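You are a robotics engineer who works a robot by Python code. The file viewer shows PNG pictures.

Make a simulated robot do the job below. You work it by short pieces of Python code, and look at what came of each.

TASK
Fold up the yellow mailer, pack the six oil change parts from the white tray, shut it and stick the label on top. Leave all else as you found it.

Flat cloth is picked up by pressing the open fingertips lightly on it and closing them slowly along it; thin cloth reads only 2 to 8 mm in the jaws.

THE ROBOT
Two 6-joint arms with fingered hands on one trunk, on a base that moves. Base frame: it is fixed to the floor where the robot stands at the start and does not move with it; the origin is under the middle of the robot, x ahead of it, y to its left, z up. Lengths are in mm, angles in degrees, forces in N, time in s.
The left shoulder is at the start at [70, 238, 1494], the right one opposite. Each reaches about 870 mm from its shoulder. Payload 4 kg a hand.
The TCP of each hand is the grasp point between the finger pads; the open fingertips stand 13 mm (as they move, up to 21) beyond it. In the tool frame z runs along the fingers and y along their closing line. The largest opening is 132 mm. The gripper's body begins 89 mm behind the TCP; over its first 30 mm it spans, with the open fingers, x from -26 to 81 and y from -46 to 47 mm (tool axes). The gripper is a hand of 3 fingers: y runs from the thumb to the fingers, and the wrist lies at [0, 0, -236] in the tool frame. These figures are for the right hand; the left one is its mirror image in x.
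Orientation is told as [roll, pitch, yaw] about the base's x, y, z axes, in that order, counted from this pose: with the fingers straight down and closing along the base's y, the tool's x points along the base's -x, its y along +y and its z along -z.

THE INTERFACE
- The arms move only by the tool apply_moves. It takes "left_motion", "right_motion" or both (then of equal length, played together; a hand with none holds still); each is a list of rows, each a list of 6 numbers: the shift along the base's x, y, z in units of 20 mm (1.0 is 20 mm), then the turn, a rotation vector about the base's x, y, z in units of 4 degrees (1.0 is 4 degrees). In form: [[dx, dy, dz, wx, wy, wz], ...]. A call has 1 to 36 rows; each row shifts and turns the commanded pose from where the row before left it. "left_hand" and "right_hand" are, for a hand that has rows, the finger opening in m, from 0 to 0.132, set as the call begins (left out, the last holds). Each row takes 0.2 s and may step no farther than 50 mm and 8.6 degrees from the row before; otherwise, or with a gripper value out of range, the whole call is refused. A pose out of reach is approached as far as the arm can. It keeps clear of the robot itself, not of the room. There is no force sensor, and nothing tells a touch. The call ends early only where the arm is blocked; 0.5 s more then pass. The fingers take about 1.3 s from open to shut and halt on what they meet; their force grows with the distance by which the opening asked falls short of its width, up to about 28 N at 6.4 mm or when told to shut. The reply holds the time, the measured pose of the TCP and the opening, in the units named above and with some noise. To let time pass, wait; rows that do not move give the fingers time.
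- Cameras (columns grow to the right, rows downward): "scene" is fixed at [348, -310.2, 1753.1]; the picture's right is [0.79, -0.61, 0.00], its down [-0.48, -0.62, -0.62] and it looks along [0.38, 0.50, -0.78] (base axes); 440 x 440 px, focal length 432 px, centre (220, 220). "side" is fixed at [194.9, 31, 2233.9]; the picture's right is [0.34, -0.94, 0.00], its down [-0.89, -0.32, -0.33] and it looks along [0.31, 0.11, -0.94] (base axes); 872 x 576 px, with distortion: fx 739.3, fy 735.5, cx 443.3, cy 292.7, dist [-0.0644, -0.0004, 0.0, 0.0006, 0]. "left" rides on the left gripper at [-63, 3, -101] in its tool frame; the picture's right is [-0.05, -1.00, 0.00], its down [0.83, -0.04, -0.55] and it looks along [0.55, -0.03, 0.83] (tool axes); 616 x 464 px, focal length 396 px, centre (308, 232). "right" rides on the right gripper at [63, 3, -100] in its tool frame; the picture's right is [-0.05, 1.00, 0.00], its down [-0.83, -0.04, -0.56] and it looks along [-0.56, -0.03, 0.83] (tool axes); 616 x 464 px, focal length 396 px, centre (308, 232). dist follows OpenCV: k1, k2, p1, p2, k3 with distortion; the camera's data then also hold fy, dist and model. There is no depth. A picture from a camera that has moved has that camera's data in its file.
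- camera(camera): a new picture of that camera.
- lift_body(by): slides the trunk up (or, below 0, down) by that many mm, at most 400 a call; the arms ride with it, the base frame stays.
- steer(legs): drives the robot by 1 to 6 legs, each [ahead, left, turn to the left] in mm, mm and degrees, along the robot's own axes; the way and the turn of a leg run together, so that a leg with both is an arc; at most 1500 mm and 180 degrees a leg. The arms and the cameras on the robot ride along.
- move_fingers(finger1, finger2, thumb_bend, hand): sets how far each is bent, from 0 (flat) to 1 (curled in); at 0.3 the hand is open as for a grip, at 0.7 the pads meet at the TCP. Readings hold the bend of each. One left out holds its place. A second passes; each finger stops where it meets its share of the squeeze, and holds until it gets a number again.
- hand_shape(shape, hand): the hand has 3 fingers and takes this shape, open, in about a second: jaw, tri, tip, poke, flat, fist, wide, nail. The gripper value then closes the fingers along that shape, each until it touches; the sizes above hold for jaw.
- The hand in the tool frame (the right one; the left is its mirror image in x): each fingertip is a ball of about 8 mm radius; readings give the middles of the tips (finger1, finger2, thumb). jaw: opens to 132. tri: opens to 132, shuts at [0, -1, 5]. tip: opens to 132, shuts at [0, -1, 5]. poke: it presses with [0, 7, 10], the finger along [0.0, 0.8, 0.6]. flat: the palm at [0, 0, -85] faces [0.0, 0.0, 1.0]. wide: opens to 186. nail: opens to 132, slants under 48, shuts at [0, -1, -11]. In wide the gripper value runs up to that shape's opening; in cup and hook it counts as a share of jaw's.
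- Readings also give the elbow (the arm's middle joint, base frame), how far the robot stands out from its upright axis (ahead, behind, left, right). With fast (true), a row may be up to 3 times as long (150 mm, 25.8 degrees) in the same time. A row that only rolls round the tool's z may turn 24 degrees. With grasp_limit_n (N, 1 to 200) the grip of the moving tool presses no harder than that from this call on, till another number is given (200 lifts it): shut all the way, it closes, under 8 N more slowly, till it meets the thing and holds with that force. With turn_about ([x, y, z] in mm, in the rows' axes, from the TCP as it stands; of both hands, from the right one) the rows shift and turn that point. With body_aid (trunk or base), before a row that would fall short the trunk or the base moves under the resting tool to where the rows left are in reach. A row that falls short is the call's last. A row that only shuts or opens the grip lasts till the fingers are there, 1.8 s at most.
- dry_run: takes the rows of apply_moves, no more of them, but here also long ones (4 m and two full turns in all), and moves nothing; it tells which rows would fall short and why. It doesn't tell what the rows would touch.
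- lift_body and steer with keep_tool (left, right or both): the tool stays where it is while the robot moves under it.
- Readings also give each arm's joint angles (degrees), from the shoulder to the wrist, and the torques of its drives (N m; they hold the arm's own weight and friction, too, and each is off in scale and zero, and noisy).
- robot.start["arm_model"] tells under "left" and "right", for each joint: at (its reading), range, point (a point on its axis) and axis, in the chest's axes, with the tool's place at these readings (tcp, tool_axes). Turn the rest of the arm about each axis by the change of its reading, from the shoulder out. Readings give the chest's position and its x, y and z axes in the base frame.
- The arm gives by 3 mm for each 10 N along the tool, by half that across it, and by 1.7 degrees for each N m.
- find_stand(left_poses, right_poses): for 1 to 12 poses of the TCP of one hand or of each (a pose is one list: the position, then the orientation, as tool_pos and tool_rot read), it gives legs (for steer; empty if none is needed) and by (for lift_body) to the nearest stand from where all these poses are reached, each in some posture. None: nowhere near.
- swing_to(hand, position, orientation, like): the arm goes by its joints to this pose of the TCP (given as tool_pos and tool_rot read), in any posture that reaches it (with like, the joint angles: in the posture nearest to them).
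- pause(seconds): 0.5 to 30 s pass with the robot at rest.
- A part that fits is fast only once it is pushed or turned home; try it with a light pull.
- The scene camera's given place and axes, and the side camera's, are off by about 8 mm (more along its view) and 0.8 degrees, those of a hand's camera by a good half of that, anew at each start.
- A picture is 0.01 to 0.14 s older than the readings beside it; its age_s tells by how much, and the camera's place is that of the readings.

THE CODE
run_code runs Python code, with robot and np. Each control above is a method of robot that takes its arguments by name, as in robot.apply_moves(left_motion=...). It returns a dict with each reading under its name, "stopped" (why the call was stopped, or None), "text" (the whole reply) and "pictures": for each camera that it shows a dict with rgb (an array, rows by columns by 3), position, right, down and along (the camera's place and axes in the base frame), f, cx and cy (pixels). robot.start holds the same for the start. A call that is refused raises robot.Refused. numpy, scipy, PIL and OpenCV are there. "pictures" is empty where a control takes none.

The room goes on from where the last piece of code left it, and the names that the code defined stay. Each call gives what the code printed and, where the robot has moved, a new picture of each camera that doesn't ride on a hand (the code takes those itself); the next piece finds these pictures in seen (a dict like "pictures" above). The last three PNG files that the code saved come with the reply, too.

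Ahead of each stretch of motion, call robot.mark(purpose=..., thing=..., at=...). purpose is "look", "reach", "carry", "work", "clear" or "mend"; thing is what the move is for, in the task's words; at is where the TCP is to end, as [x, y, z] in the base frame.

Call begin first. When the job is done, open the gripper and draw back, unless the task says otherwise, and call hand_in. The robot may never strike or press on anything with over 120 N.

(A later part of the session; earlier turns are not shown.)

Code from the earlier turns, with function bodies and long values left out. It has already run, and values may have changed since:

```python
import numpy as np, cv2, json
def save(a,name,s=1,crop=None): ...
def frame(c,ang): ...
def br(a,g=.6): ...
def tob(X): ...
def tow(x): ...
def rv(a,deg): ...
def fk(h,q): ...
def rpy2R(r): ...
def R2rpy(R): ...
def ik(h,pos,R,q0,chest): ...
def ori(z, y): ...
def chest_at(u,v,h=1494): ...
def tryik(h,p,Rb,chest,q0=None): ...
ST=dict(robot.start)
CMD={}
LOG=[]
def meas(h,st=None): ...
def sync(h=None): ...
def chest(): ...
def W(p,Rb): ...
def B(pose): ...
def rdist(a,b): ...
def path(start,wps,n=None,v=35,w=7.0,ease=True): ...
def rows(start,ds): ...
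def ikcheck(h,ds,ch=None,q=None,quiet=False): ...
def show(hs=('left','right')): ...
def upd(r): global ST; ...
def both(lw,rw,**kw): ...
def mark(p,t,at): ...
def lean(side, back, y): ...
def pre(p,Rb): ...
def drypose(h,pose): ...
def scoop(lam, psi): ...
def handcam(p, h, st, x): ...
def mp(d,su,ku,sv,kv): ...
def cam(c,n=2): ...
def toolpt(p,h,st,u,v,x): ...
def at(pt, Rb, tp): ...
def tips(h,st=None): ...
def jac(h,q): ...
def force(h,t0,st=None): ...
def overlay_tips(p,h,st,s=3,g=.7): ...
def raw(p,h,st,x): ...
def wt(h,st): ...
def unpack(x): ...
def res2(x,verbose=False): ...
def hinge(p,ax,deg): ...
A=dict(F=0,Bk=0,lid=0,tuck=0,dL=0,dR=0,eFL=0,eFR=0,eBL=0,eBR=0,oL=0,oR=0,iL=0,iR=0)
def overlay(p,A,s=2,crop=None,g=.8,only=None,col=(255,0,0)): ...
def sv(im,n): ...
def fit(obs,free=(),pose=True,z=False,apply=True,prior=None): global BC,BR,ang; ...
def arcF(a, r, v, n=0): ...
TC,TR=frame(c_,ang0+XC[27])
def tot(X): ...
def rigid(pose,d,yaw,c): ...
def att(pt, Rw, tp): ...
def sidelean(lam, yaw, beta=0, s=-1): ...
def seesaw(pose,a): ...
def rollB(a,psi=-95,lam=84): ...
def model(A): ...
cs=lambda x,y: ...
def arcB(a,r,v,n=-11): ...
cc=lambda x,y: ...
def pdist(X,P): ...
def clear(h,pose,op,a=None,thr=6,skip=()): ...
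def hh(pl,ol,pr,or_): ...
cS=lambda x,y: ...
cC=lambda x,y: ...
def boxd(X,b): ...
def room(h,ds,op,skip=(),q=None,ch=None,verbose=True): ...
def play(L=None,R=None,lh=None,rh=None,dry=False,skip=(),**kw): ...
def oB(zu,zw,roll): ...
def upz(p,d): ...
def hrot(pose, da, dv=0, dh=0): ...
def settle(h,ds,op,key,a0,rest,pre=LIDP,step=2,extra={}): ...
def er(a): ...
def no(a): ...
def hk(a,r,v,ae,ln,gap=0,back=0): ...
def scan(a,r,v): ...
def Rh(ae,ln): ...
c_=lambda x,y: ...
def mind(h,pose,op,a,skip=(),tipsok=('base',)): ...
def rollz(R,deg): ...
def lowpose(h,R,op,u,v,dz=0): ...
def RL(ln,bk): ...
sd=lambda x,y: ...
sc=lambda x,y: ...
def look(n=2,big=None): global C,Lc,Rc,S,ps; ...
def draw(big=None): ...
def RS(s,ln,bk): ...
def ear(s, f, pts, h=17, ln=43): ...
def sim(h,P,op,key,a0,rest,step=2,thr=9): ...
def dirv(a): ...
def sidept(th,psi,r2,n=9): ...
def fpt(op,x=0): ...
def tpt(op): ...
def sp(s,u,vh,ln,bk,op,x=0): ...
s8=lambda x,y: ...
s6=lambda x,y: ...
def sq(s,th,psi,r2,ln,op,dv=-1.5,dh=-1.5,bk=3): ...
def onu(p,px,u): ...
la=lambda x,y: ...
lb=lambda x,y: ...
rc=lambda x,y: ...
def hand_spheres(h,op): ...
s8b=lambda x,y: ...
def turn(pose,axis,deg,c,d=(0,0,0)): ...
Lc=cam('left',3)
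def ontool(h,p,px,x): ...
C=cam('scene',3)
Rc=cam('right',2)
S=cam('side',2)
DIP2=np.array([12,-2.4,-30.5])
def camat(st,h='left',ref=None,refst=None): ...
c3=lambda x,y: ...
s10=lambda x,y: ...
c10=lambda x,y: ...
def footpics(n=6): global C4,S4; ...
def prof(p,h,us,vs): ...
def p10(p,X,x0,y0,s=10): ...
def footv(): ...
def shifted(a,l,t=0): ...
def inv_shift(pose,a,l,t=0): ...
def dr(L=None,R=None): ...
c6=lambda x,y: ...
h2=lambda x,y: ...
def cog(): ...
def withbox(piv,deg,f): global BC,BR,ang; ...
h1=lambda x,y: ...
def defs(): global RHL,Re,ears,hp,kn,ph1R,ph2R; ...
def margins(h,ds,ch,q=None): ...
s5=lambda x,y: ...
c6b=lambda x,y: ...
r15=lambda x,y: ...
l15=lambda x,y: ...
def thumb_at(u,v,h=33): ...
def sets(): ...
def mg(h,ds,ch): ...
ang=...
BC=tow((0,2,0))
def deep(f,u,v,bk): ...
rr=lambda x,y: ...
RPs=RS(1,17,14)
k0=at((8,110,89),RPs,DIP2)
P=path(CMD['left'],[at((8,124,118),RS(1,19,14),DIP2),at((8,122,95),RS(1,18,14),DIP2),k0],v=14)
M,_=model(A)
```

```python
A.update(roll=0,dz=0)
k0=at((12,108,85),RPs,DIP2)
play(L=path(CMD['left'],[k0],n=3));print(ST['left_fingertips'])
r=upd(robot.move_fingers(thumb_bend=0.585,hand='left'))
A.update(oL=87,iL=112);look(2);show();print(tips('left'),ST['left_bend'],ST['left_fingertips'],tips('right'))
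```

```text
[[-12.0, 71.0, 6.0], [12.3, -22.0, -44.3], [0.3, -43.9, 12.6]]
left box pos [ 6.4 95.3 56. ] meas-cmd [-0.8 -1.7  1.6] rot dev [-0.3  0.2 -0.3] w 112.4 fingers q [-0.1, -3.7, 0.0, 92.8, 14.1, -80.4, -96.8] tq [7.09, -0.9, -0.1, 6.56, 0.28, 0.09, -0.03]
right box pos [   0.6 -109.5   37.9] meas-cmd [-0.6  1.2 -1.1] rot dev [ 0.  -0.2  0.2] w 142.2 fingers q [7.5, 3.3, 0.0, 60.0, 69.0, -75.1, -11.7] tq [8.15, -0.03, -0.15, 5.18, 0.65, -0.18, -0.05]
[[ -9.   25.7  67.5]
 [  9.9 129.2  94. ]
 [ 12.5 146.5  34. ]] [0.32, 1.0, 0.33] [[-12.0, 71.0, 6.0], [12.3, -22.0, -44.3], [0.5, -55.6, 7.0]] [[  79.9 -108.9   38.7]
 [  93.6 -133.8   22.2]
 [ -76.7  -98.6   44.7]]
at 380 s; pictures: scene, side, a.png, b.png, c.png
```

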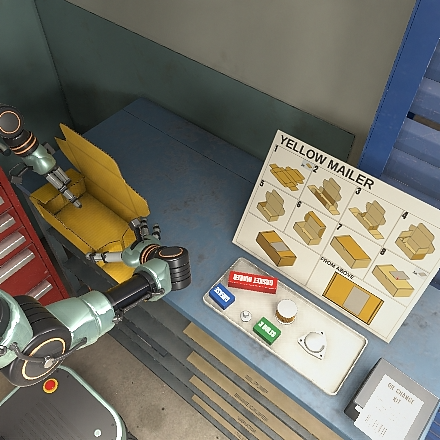

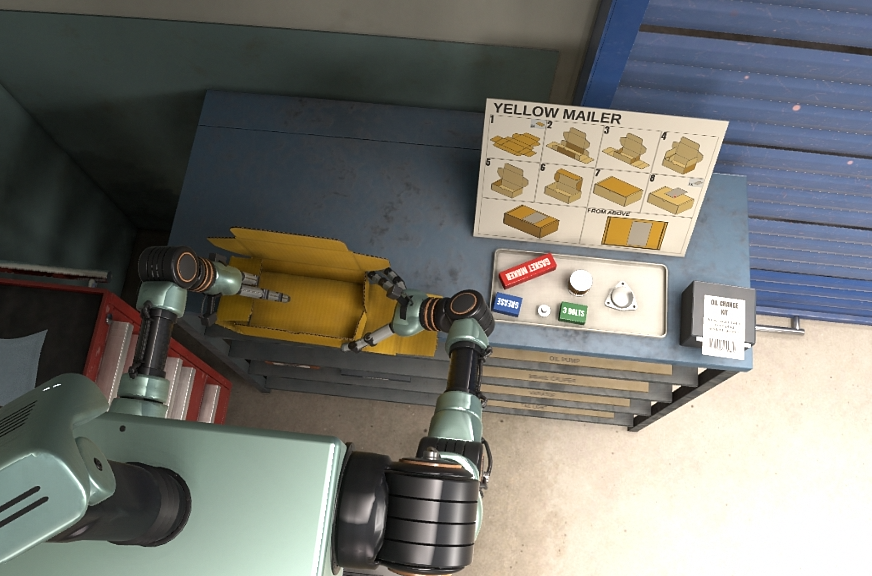

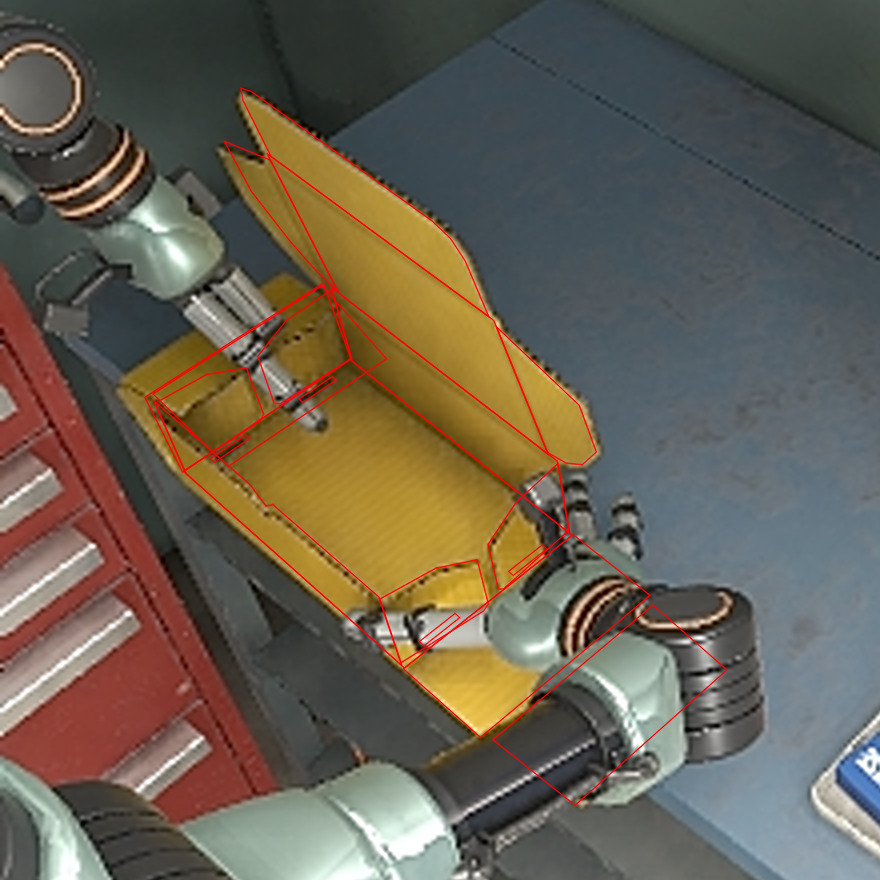

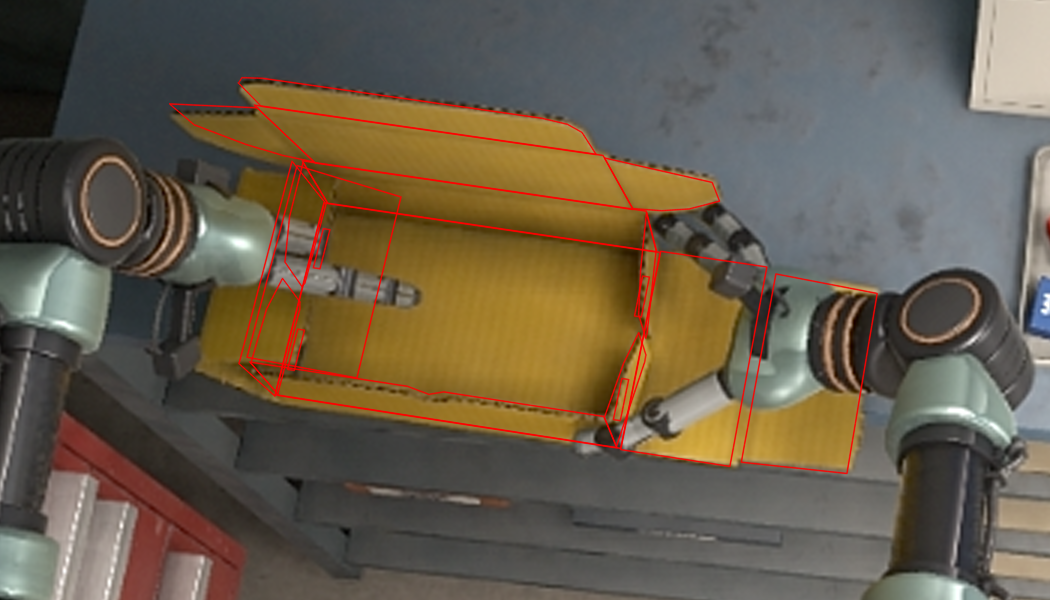

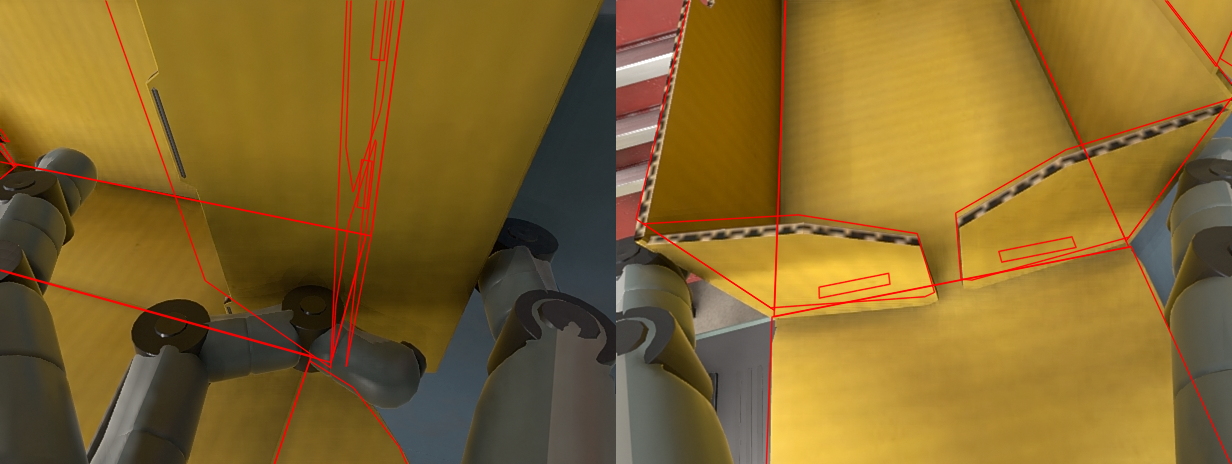

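```python
ko=at((12,146,88),RPs,DIP2)
play(L=path(CMD['left'],[ko],v=14,ease=False)+[ko]*2);print(ST['left_fingertips'],ST['left_bend'])
if ST['left_fingertips'][2][1]<-30:
    r=upd(robot.move_fingers(thumb_bend=0.585,hand='left'));print(ST['left_fingertips'],ST['left_bend'])
A.update(oL=55,iL=110);look(2);print(tips('left'))
```

```text
[[-12.0, 71.0, 6.0], [12.3, -22.0, -44.3], [0.5, -55.6, 7.0]] [0.32, 1.0, 0.33]
[[-12.0, 71.0, 6.0], [12.3, -22.0, -44.3], [-0.2, -36.8, 6.6]] [0.32, 1.0, 0.35]
[[ -6.7  66.3  70.4]
 [ 12.1 169.8  96.9]
 [ 12.6 169.2  42.4]]
at 383 s; pictures: scene, side, a.png, b.png, c.png
```

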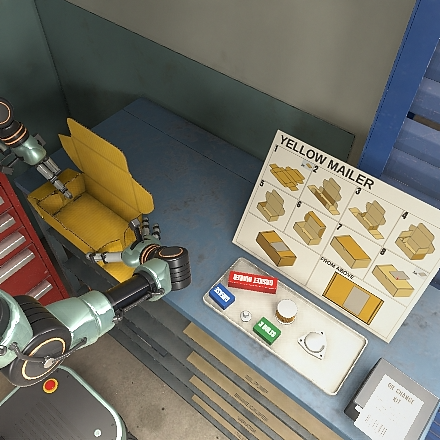

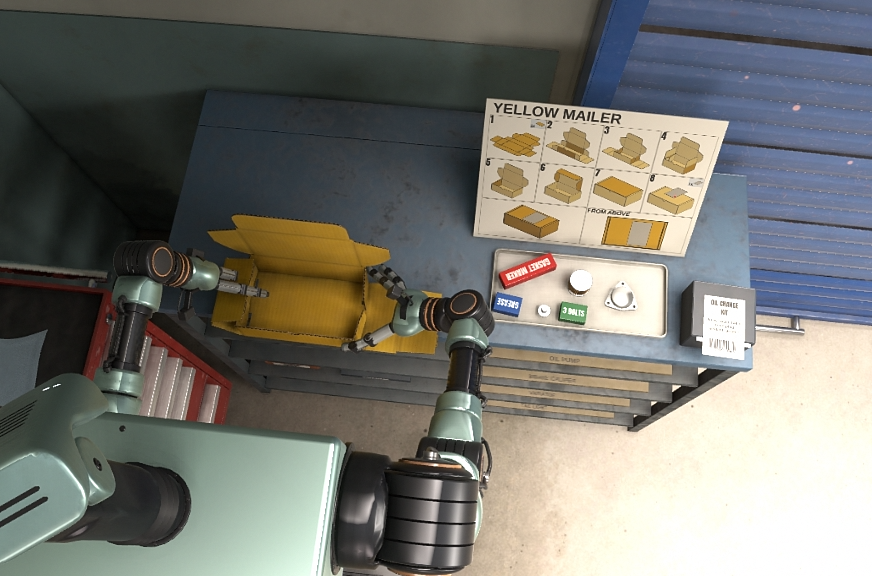

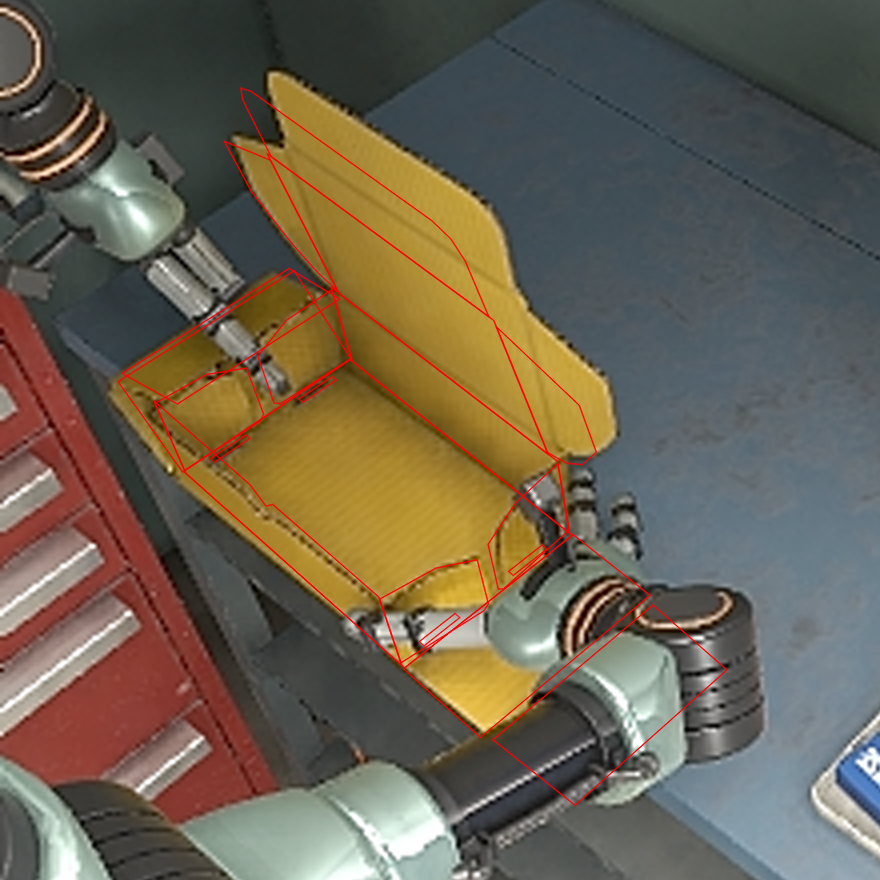

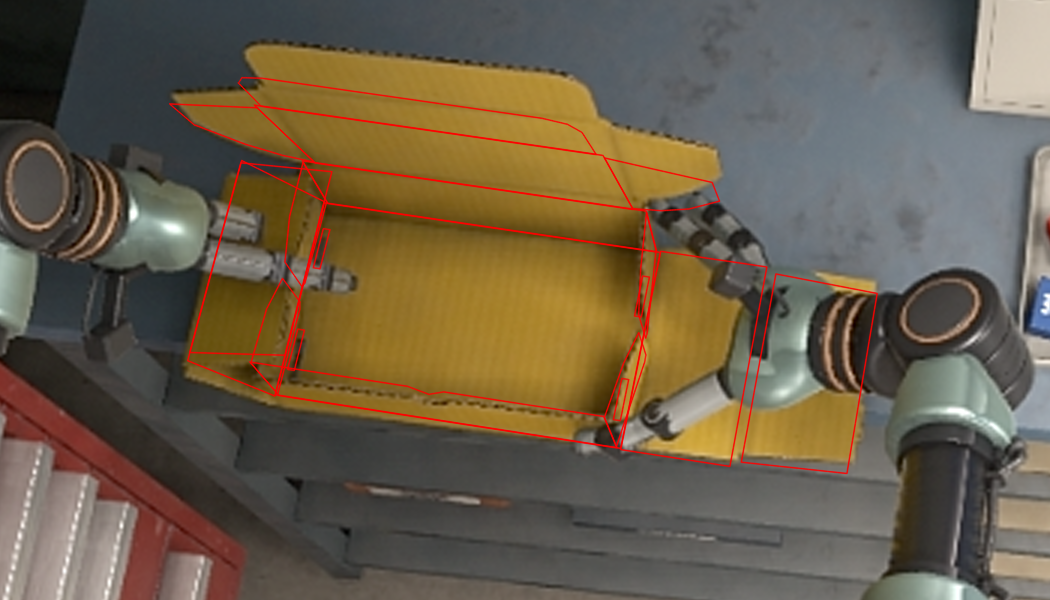

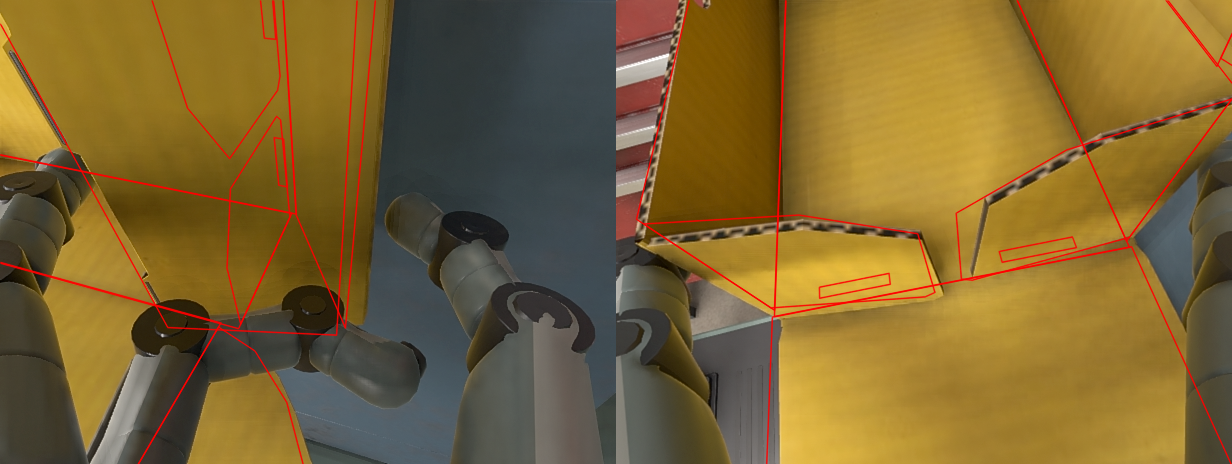

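```python
look(3)
fit([(S,'F',(-136.2,-110.3),sd(608,419)),(S,'iR',(-60.6,-254),sd(854,464)),(S,'iR',(60.6,-254),sd(876,281)),(S,'oR',(-67.5,-182.9),sd(740,463)),(S,'oL',(-67.5,182.9),sd(184,376)),(S,'oL',(67.5,182.9),sd(228,174)),(S,'dL',(237.6,162),sd(173,93)),(S,'base',(-66.7,112.8),sd(270,407)),(S,'base',(35.1,106.7),sd(322,254)),(S,'base',(-35.1,106.7),sd(299,358)),
(Rc,'base',(-66.7,-112.8),rr(779,320)),(Rc,'base',(66.7,-112.8),rr(1141,248)),(Rc,'F',(-136.2,-110.3),rr(648,243)),(Rc,'eFR',(-117.7,-172.4),rr(922,234)),(Rc,'eBR',(117.7,-172.4),rr(987,201)),(C,'oL',(-67.5,182.9),sc(108,388)),(C,'base',(-66.7,112.8),sc(172,472)),(C,'iL',(-60.6,254),sc(160,415))],free=('F','Bk','lid','eFR','eBR','oL','iL'))
print('table',tot(BC),'yaw vs table',ang-np.degrees(np.arctan2(TR[1,0],TR[0,0])),'cog',tot(tow(cog())))
M,_=model(A);print(M['oL'].round(),M['iL'].round(),tips('left'),tips('right'),B(CMD['right'])[0]);draw()
print([(l['time_s'],l['left_bend'][2],l['left_fingertips'][2]) for l in LOG if l.get('left_shape')=='fingers' and 'left_bend' in l][:40])
```

```text
F (-136.2, -110.3) [ 1.7 -1. ]; iR (-60.6, -254) [-0.3 -0.5]; iR (60.6, -254) [0.2 0.4]; oR (-67.5, -182.9) [-0.1 -1. ]; oL (-67.5, 182.9) [-0.7 -0.5]; oL (67.5, 182.9) [ 0.2 -0.1]; dL (237.6, 162) [0.2 0. ]; base (-66.7, 112.8) [ 3.8 -1. ]; base (35.1, 106.7) [0.2 0.8]; base (-35.1, 106.7) [0.6 0.1]; base (-66.7, -112.8) [0.6 9.8]; base (66.7, -112.8) [-4.5 -0.2]; F (-136.2, -110.3) [-13.2  -3.3]; eFR (-117.7, -172.4) [ 1.8 -0.1]; eBR (117.7, -172.4) [-0.  0.]; oL (-67.5, 182.9) [0.1 1.3]; base (-66.7, 112.8) [2.3 2.1]; iL (-60.6, 254) [ 1.9 -0.7]; 
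shift [-1.6 -3.4  2.  -0. ] {'F': 90.1, 'Bk': 82.9, 'lid': 9.8, 'eFR': 85.4, 'eBR': 85.9, 'oL': 44.2, 'iL': 121.1}
table [-140.9   22.5    0. ] yaw vs table -0.8150196331519499 cog [-118.7   16.6   62.7]
[[-68. 113.   0.]
 [-68. 163.  49.]
 [ 68. 163.  49.]
 [ 68. 113.   0.]] [[-64. 161.  55.]
 [-61.  97.  72.]
 [ 61.  97.  72.]
 [ 64. 161.  55.]] [[ -2.6  69.8  70.4]
 [ 19.9 172.6  96.9]
 [ 20.3 172.   42.4]] [[  81.4 -110.9   38.8]
 [  90.5 -133.5   22.2]
 [ -78.5  -92.4   44.7]] [  -1.  -107.4   39. ]
[(262.3, 0.49, [0.0, -43.9, 2.8]), (263.3, 0.36, [0.0, -43.9, 2.8]), (264.4, 0.35, [0.0, -43.9, 2.8]), (265.7, 0.42, [0.4, -33.1, 0.9]), (266.6, 0.44, [-0.5, -29.6, 0.0]), (267.6, 0.45, [-0.1, -28.8, -0.9]), (268.5, 0.45, [-0.1, -28.8, -0.9]), (270.1, 0.37, [0.2, -45.8, 3.6]), (271.8, 0.38, [0.0, -44.9, 2.1]), (272.7, 0.38, [-0.2, -46.0, 0.6]), (273.9, 0.44, [-0.2, -26.5, 0.0]), (274.5, 0.44, [-0.6, -26.0, 2.3]), (275.7, 0.59, [0.1, -22.8, -0.9]), (277.0, 0.59, [-0.3, -20.0, -1.2]), (277.9, 0.59, [1.0, -22.2, -1.1]), (279.2, 0.41, [0.1, -18.1, 1.8]), (280.0, 0.41, [0.1, -18.1, 1.8]), (281.3, 0.43, [0.4, -29.8, 0.1]), (283.3, 0.43, [0.4, -29.8, 0.1]), (285.4, 0.43, [0.4, -29.8, 0.1]), (287.7, 0.43, [0.4, -29.8, 0.1]), (288.5, 0.43, [0.4, -29.8, 0.1]), (290.2, 0.43, [0.4, -29.8, 0.1]), (371.2, 0.34, [0.3, -73.9, 4.0]), (373.2, 0.26, [-1.0, -84.3, 0.4]), (374.5, 0.26, [-1.0, -84.3, 0.4]), (376.2, 0.27, [-1.0, -84.3, 0.4]), (377.1, 0.31, [0.2, -53.6, 11.4]), (377.8, 0.32, [-0.2, -51.2, 10.5]), (378.7, 0.32, [0.3, -43.9, 12.6]), (379.9, 0.33, [0.5, -55.6, 7.0]), (381.3, 0.33, [0.5, -55.6, 7.0]), (382.6, 0.35, [-0.2, -36.8, 6.6])]
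at 383 s; pictures: a.png, b.png, c.png
```

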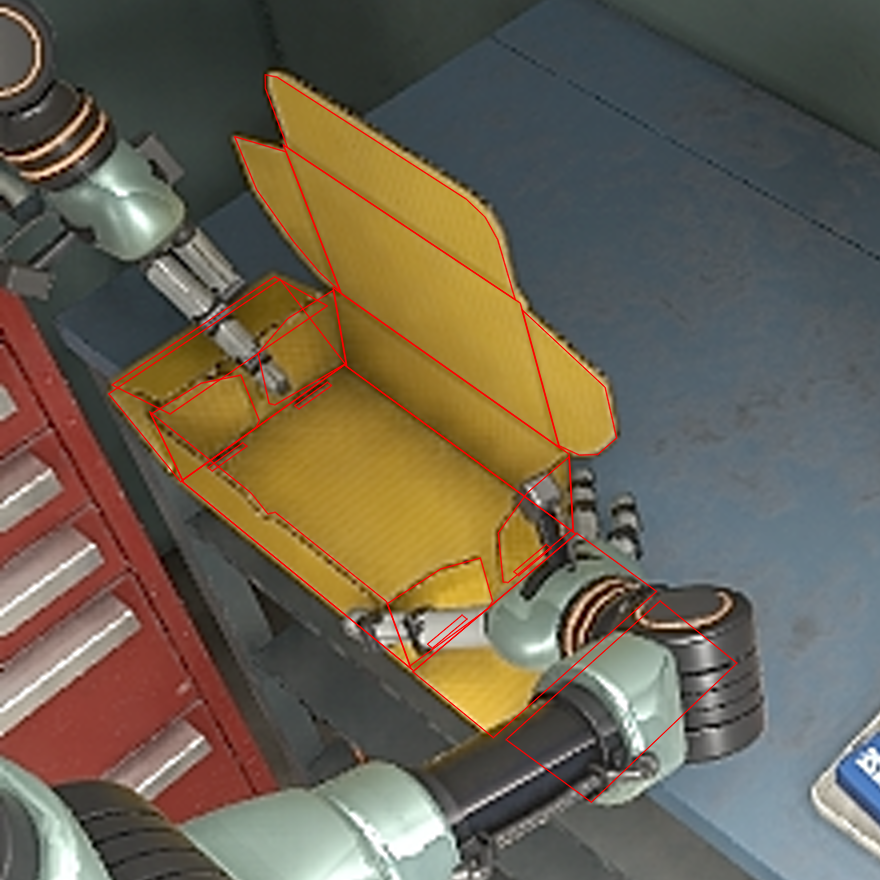

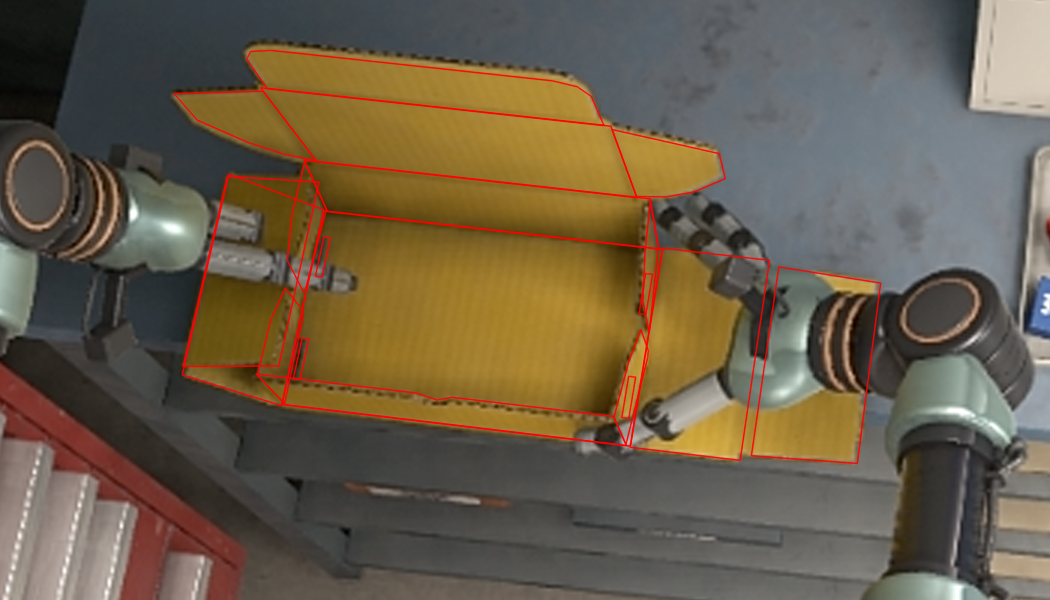

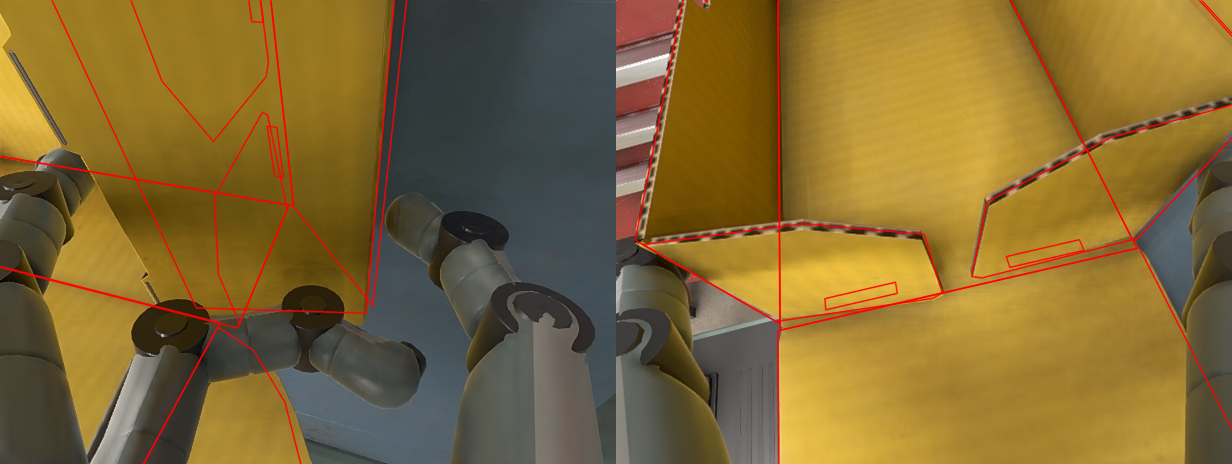

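```python
mark('mend','yellow mailer: hold front and back wall upright',CMD['right'][0])
r=upd(robot.move_fingers(finger1=0.2,hand='right'))
pe=turn(CMD['right'],(0,0,1),6,(-78,-92,45),(1,-4,0))
play(R=path(CMD['right'],[pe],n=2,ease=False))
r=upd(robot.move_fingers(finger1=0.285,thumb_bend=0.28,hand='right'))
print(tips('right'),ST['right_fingertips'],ST['left_fingertips'],ST['left_bend']);A.update(F=91,Bk=91,lid=8,oL=52,iL=110);look(3)
```

```text
[[  93.8 -105.9   43.9]
 [  94.1 -121.4   23.8]
 [ -65.9  -93.3   42.8]] [[12.8, 93.2, -4.5], [-12.0, 96.3, -8.8], [0.0, -66.0, 7.7]] [[-11.8, 67.8, 6.2], [12.3, -22.0, -44.3], [-0.5, -18.7, -10.7]] [0.34, 1.0, 0.55]
at 387 s; pictures: scene, side, a.png, b.png, c.png
```

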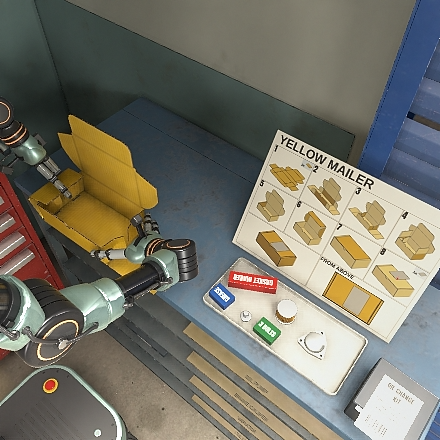

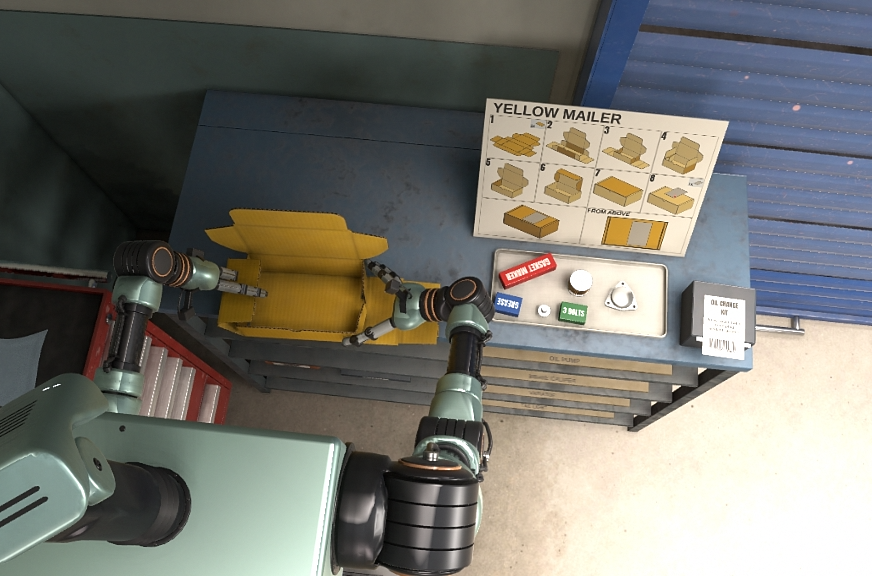

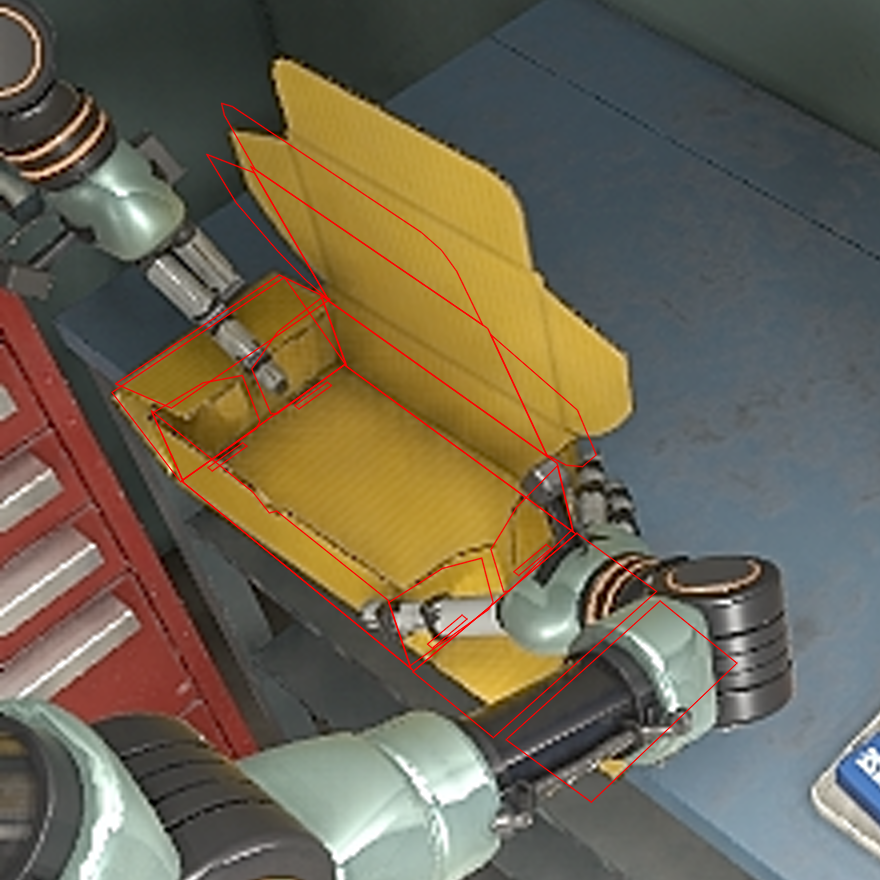

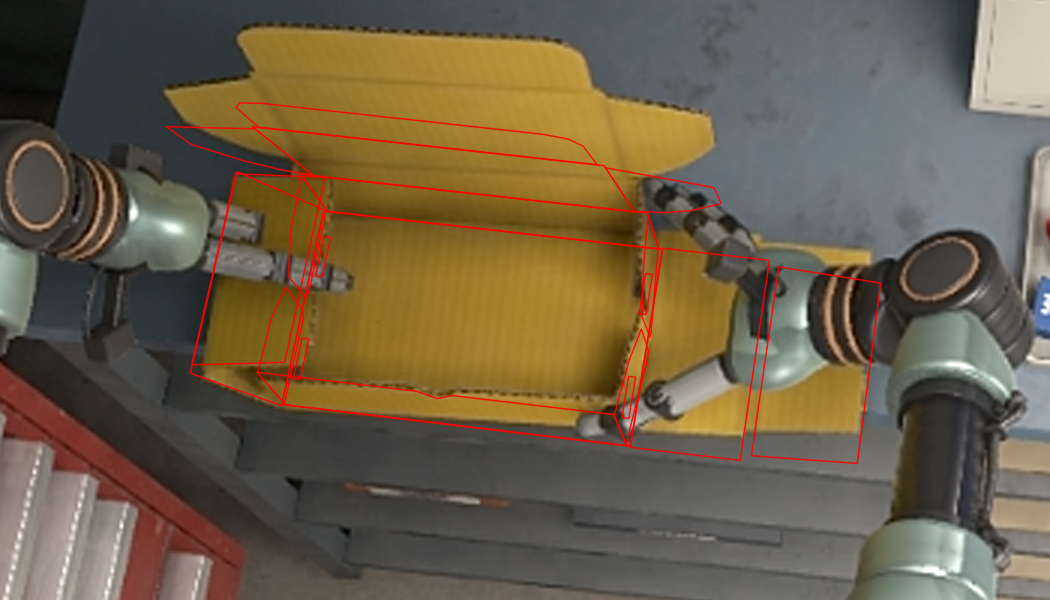

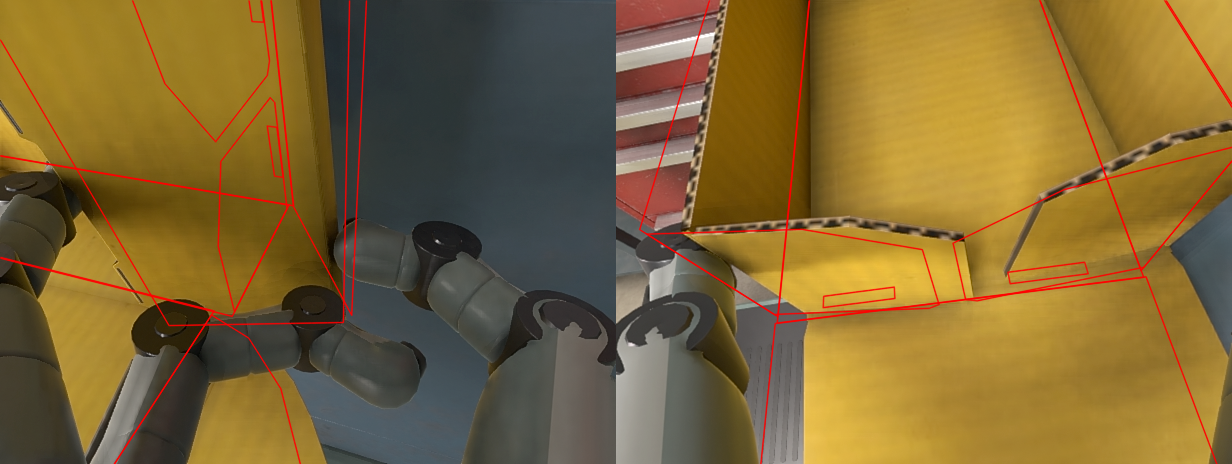

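```python
r=upd(robot.move_fingers(finger1=0.12,thumb_bend=0.53,hand='left'));print(ST['left_fingertips'],ST['left_bend'],ST['right_fingertips'],ST['right_bend'])
r=upd(robot.move_fingers(finger1=0.26,hand='right'));print(ST['left_fingertips'],ST['left_bend'],ST['right_fingertips'],ST['right_bend'])
Rz=rv((0,0,1),3);c=tow((0,90,0));BC,BR=frame(Rz@(BC-c)+c,ang+3);ang+=3
print(tips('right'),tips('left'));look(3)
```

```text
[[-11.5, 93.2, -4.6], [12.3, -22.0, -44.3], [-0.1, -21.4, -6.7]] [0.12, 1.0, 0.44] [[12.4, 93.2, -5.2], [-12.0, 96.3, -8.8], [-0.4, -57.0, 10.1]] [0.11, 0.08, 0.24]
[[-11.5, 93.2, -4.6], [12.3, -22.0, -44.3], [-0.1, -16.7, -9.4]] [0.12, 1.0, 0.59] [[12.0, 76.7, 4.3], [-12.0, 96.3, -8.8], [-0.2, -42.0, 11.5]] [0.27, 0.08, 0.33]
[[  67.5 -101.5   40.4]
 [  83.1 -126.    23.5]
 [ -51.3  -88.7   38.1]] [[ -8.8  52.4  86.6]
 [ 24.1 171.7  96.9]
 [ 18.3 157.   62.9]]
at 390 s; pictures: scene, side, a.png, b.png, c.png
```

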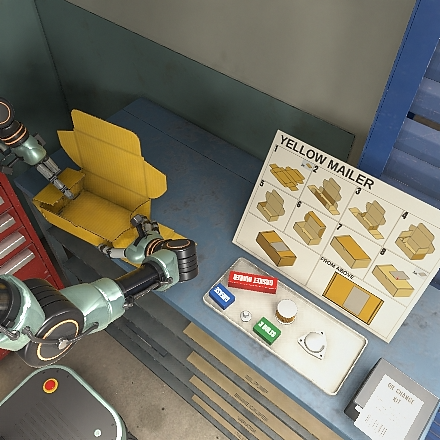

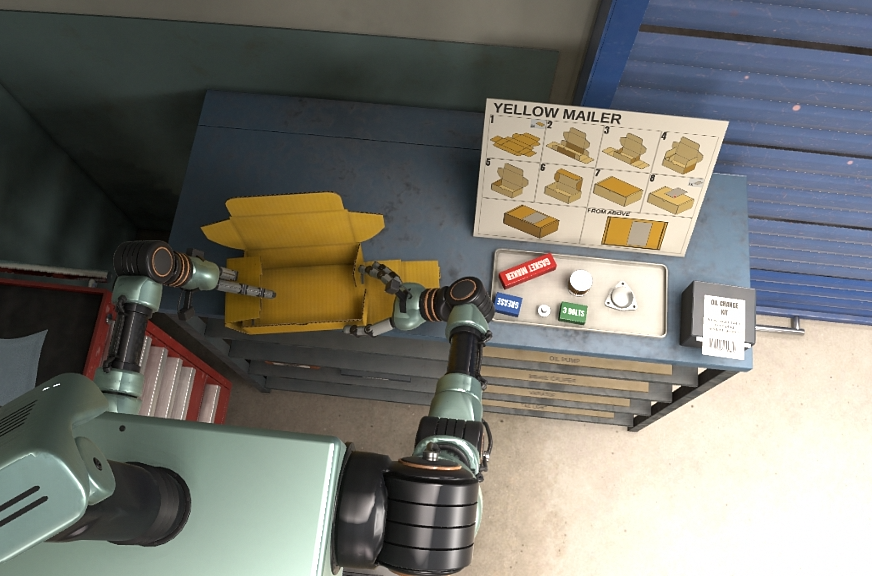

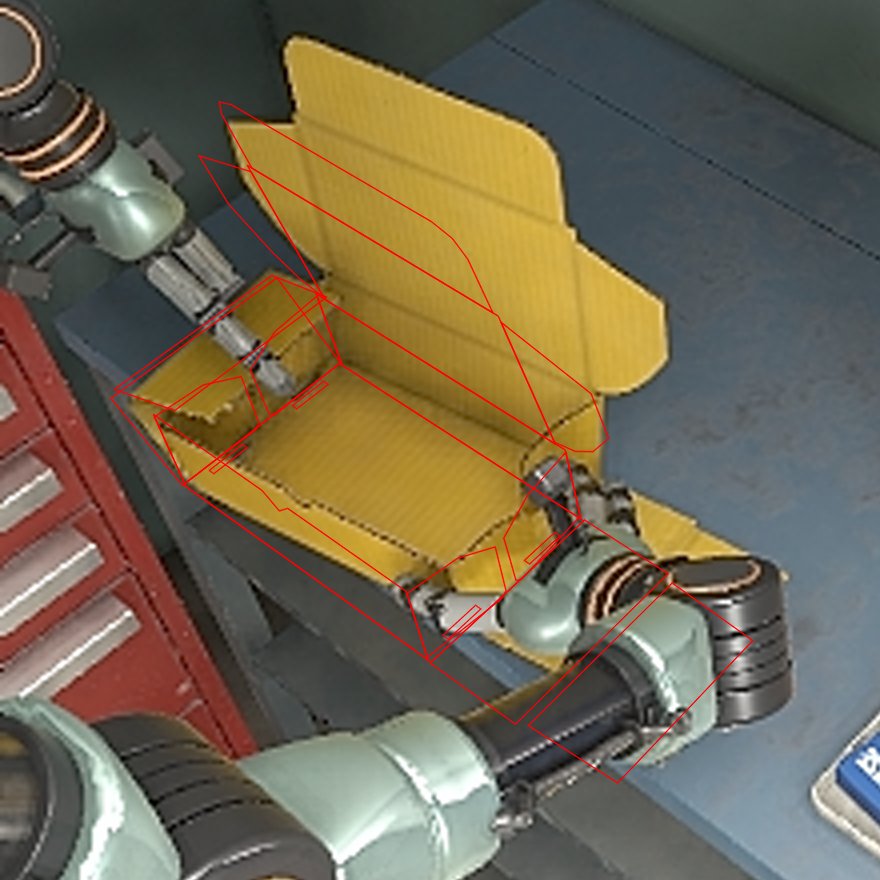

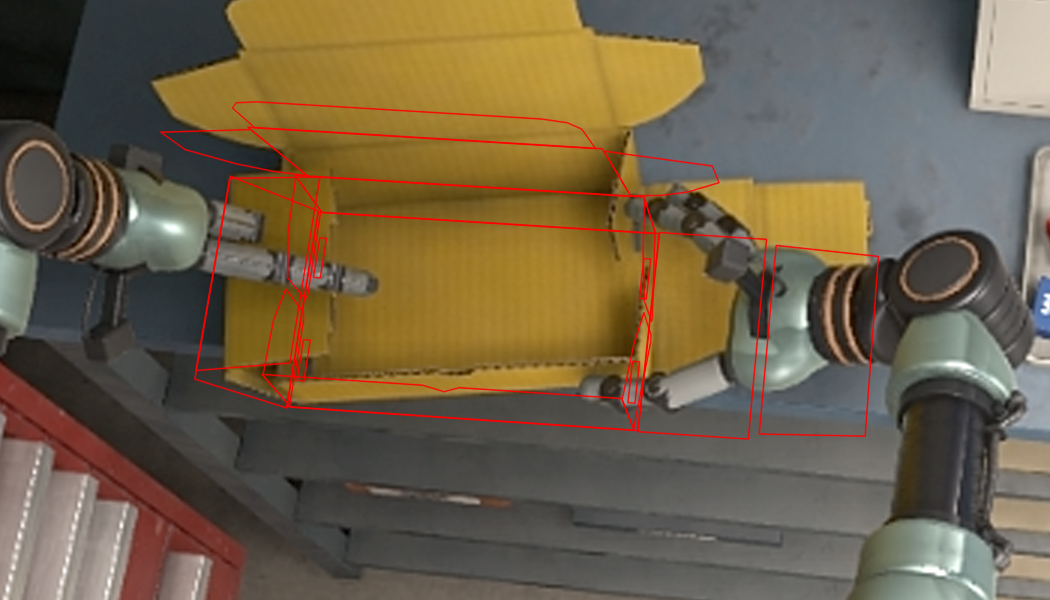

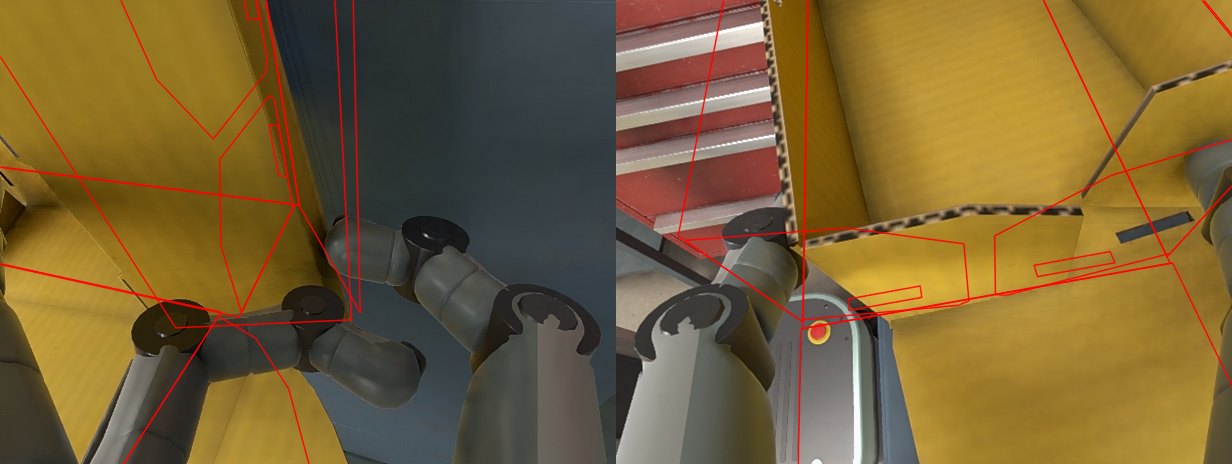

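```python
Rz=rv((0,0,1),8);c=tow((0,100,0));BC,BR=frame(Rz@(BC-c)+c,ang+8);ang+=8
A.update(F=95,Bk=74,lid=5,eBR=105,oL=70,iL=110)
fit([(S,'F',(-136.2,-110.3),sd(630,357)),(S,'iR',(60.6,-254),sd(864,182)),(S,'oR',(67.5,-182.9),sd(752,179)),(S,'oL',(-67.5,182.9),sd(226,380)),(S,'dL',(237.6,162),sd(152,82)),(S,'dR',(237.6,-162),sd(698,44)),(S,'Bk',(136.2,-110.3),sd(629,128)),(S,'iL',(-60.6,254),sd(329,357)),
(Rc,'base',(-66.7,-112.8),rr(891,324)),(Rc,'base',(21.3,-106.7),rr(1120,238)),(Rc,'base',(48.9,-106.7),rr(1189,217)),(Rc,'F',(-136.2,-110.3),rr(795,243)),(Rc,'eFR',(-117.7,-172.4),rr(1082,211)),(Rc,'eBR',(117.7,-172.4),rr(1155,88)),(C,'oL',(-67.5,182.9),sc(130,403)),(C,'oR',(67.5,-182.9),sc(697,521)),(C,'dR',(237.6,-162),sc(662,303)),(C,'Bk',(136.2,-110.3),sc(606,399))],free=('F','Bk','lid','eFR','eBR','oL','iL'))
print('table',tot(BC),'yaw vs table',ang-np.degrees(np.arctan2(TR[1,0],TR[0,0])),'cog',tot(tow(cog())))
print(tips('left'),tips('right'),B(CMD['right']),B(CMD['left'])[0]);draw()
```

```text
F (-136.2, -110.3) [ 2.3 -0. ]; iR (60.6, -254) [-1.1 -0.3]; oR (67.5, -182.9) [-0.  -0.2]; oL (-67.5, 182.9) [-0.2 -0.3]; dL (237.6, 162) [-0.8 -0.4]; dR (237.6, -162) [0.  0.3]; Bk (136.2, -110.3) [ 0.2 -0.6]; iL (-60.6, 254) [ 0.4 -0.5]; base (-66.7, -112.8) [0.9 4.6]; base (21.3, -106.7) [-2.6  2. ]; base (48.9, -106.7) [0.1 0.3]; F (-136.2, -110.3) [-1.3 -2.9]; eFR (-117.7, -172.4) [ 1.8 -0.4]; eBR (117.7, -172.4) [-0.  0.]; oL (-67.5, 182.9) [-0.8  0.8]; oR (67.5, -182.9) [-0.4  0. ]; dR (237.6, -162) [-0.1 -0.2]; Bk (136.2, -110.3) [-1.3 -1.2]; 
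shift [ 3.6  0.6 -0.2 -0. ] {'F': 85.7, 'Bk': 78.0, 'lid': 8.7, 'eFR': 83.4, 'eBR': 104.1, 'oL': 65.0, 'iL': 108.9}
table [-118.8   25.3    0. ] yaw vs table 9.989373960585834 cog [-91.   22.8  63.4]
[[-19.2  53.4  86.6]
 [ 29.6 167.1  96.9]
 [ 21.9 153.4  63. ]] [[  35.6 -109.4   40.4]
 [  47.7 -135.8   23.5]
 [ -80.4  -80.6   38.1]] (array([ -40.4, -100.5,   39. ]), array([[ 0.2,  1. ,  0.2],
       [ 0.4, -0.2,  0.9],
       [ 0.9, -0.1, -0.5]])) [ 17.2 134.1  57.4]
at 390 s; pictures: a.png, b.png, c.png
```

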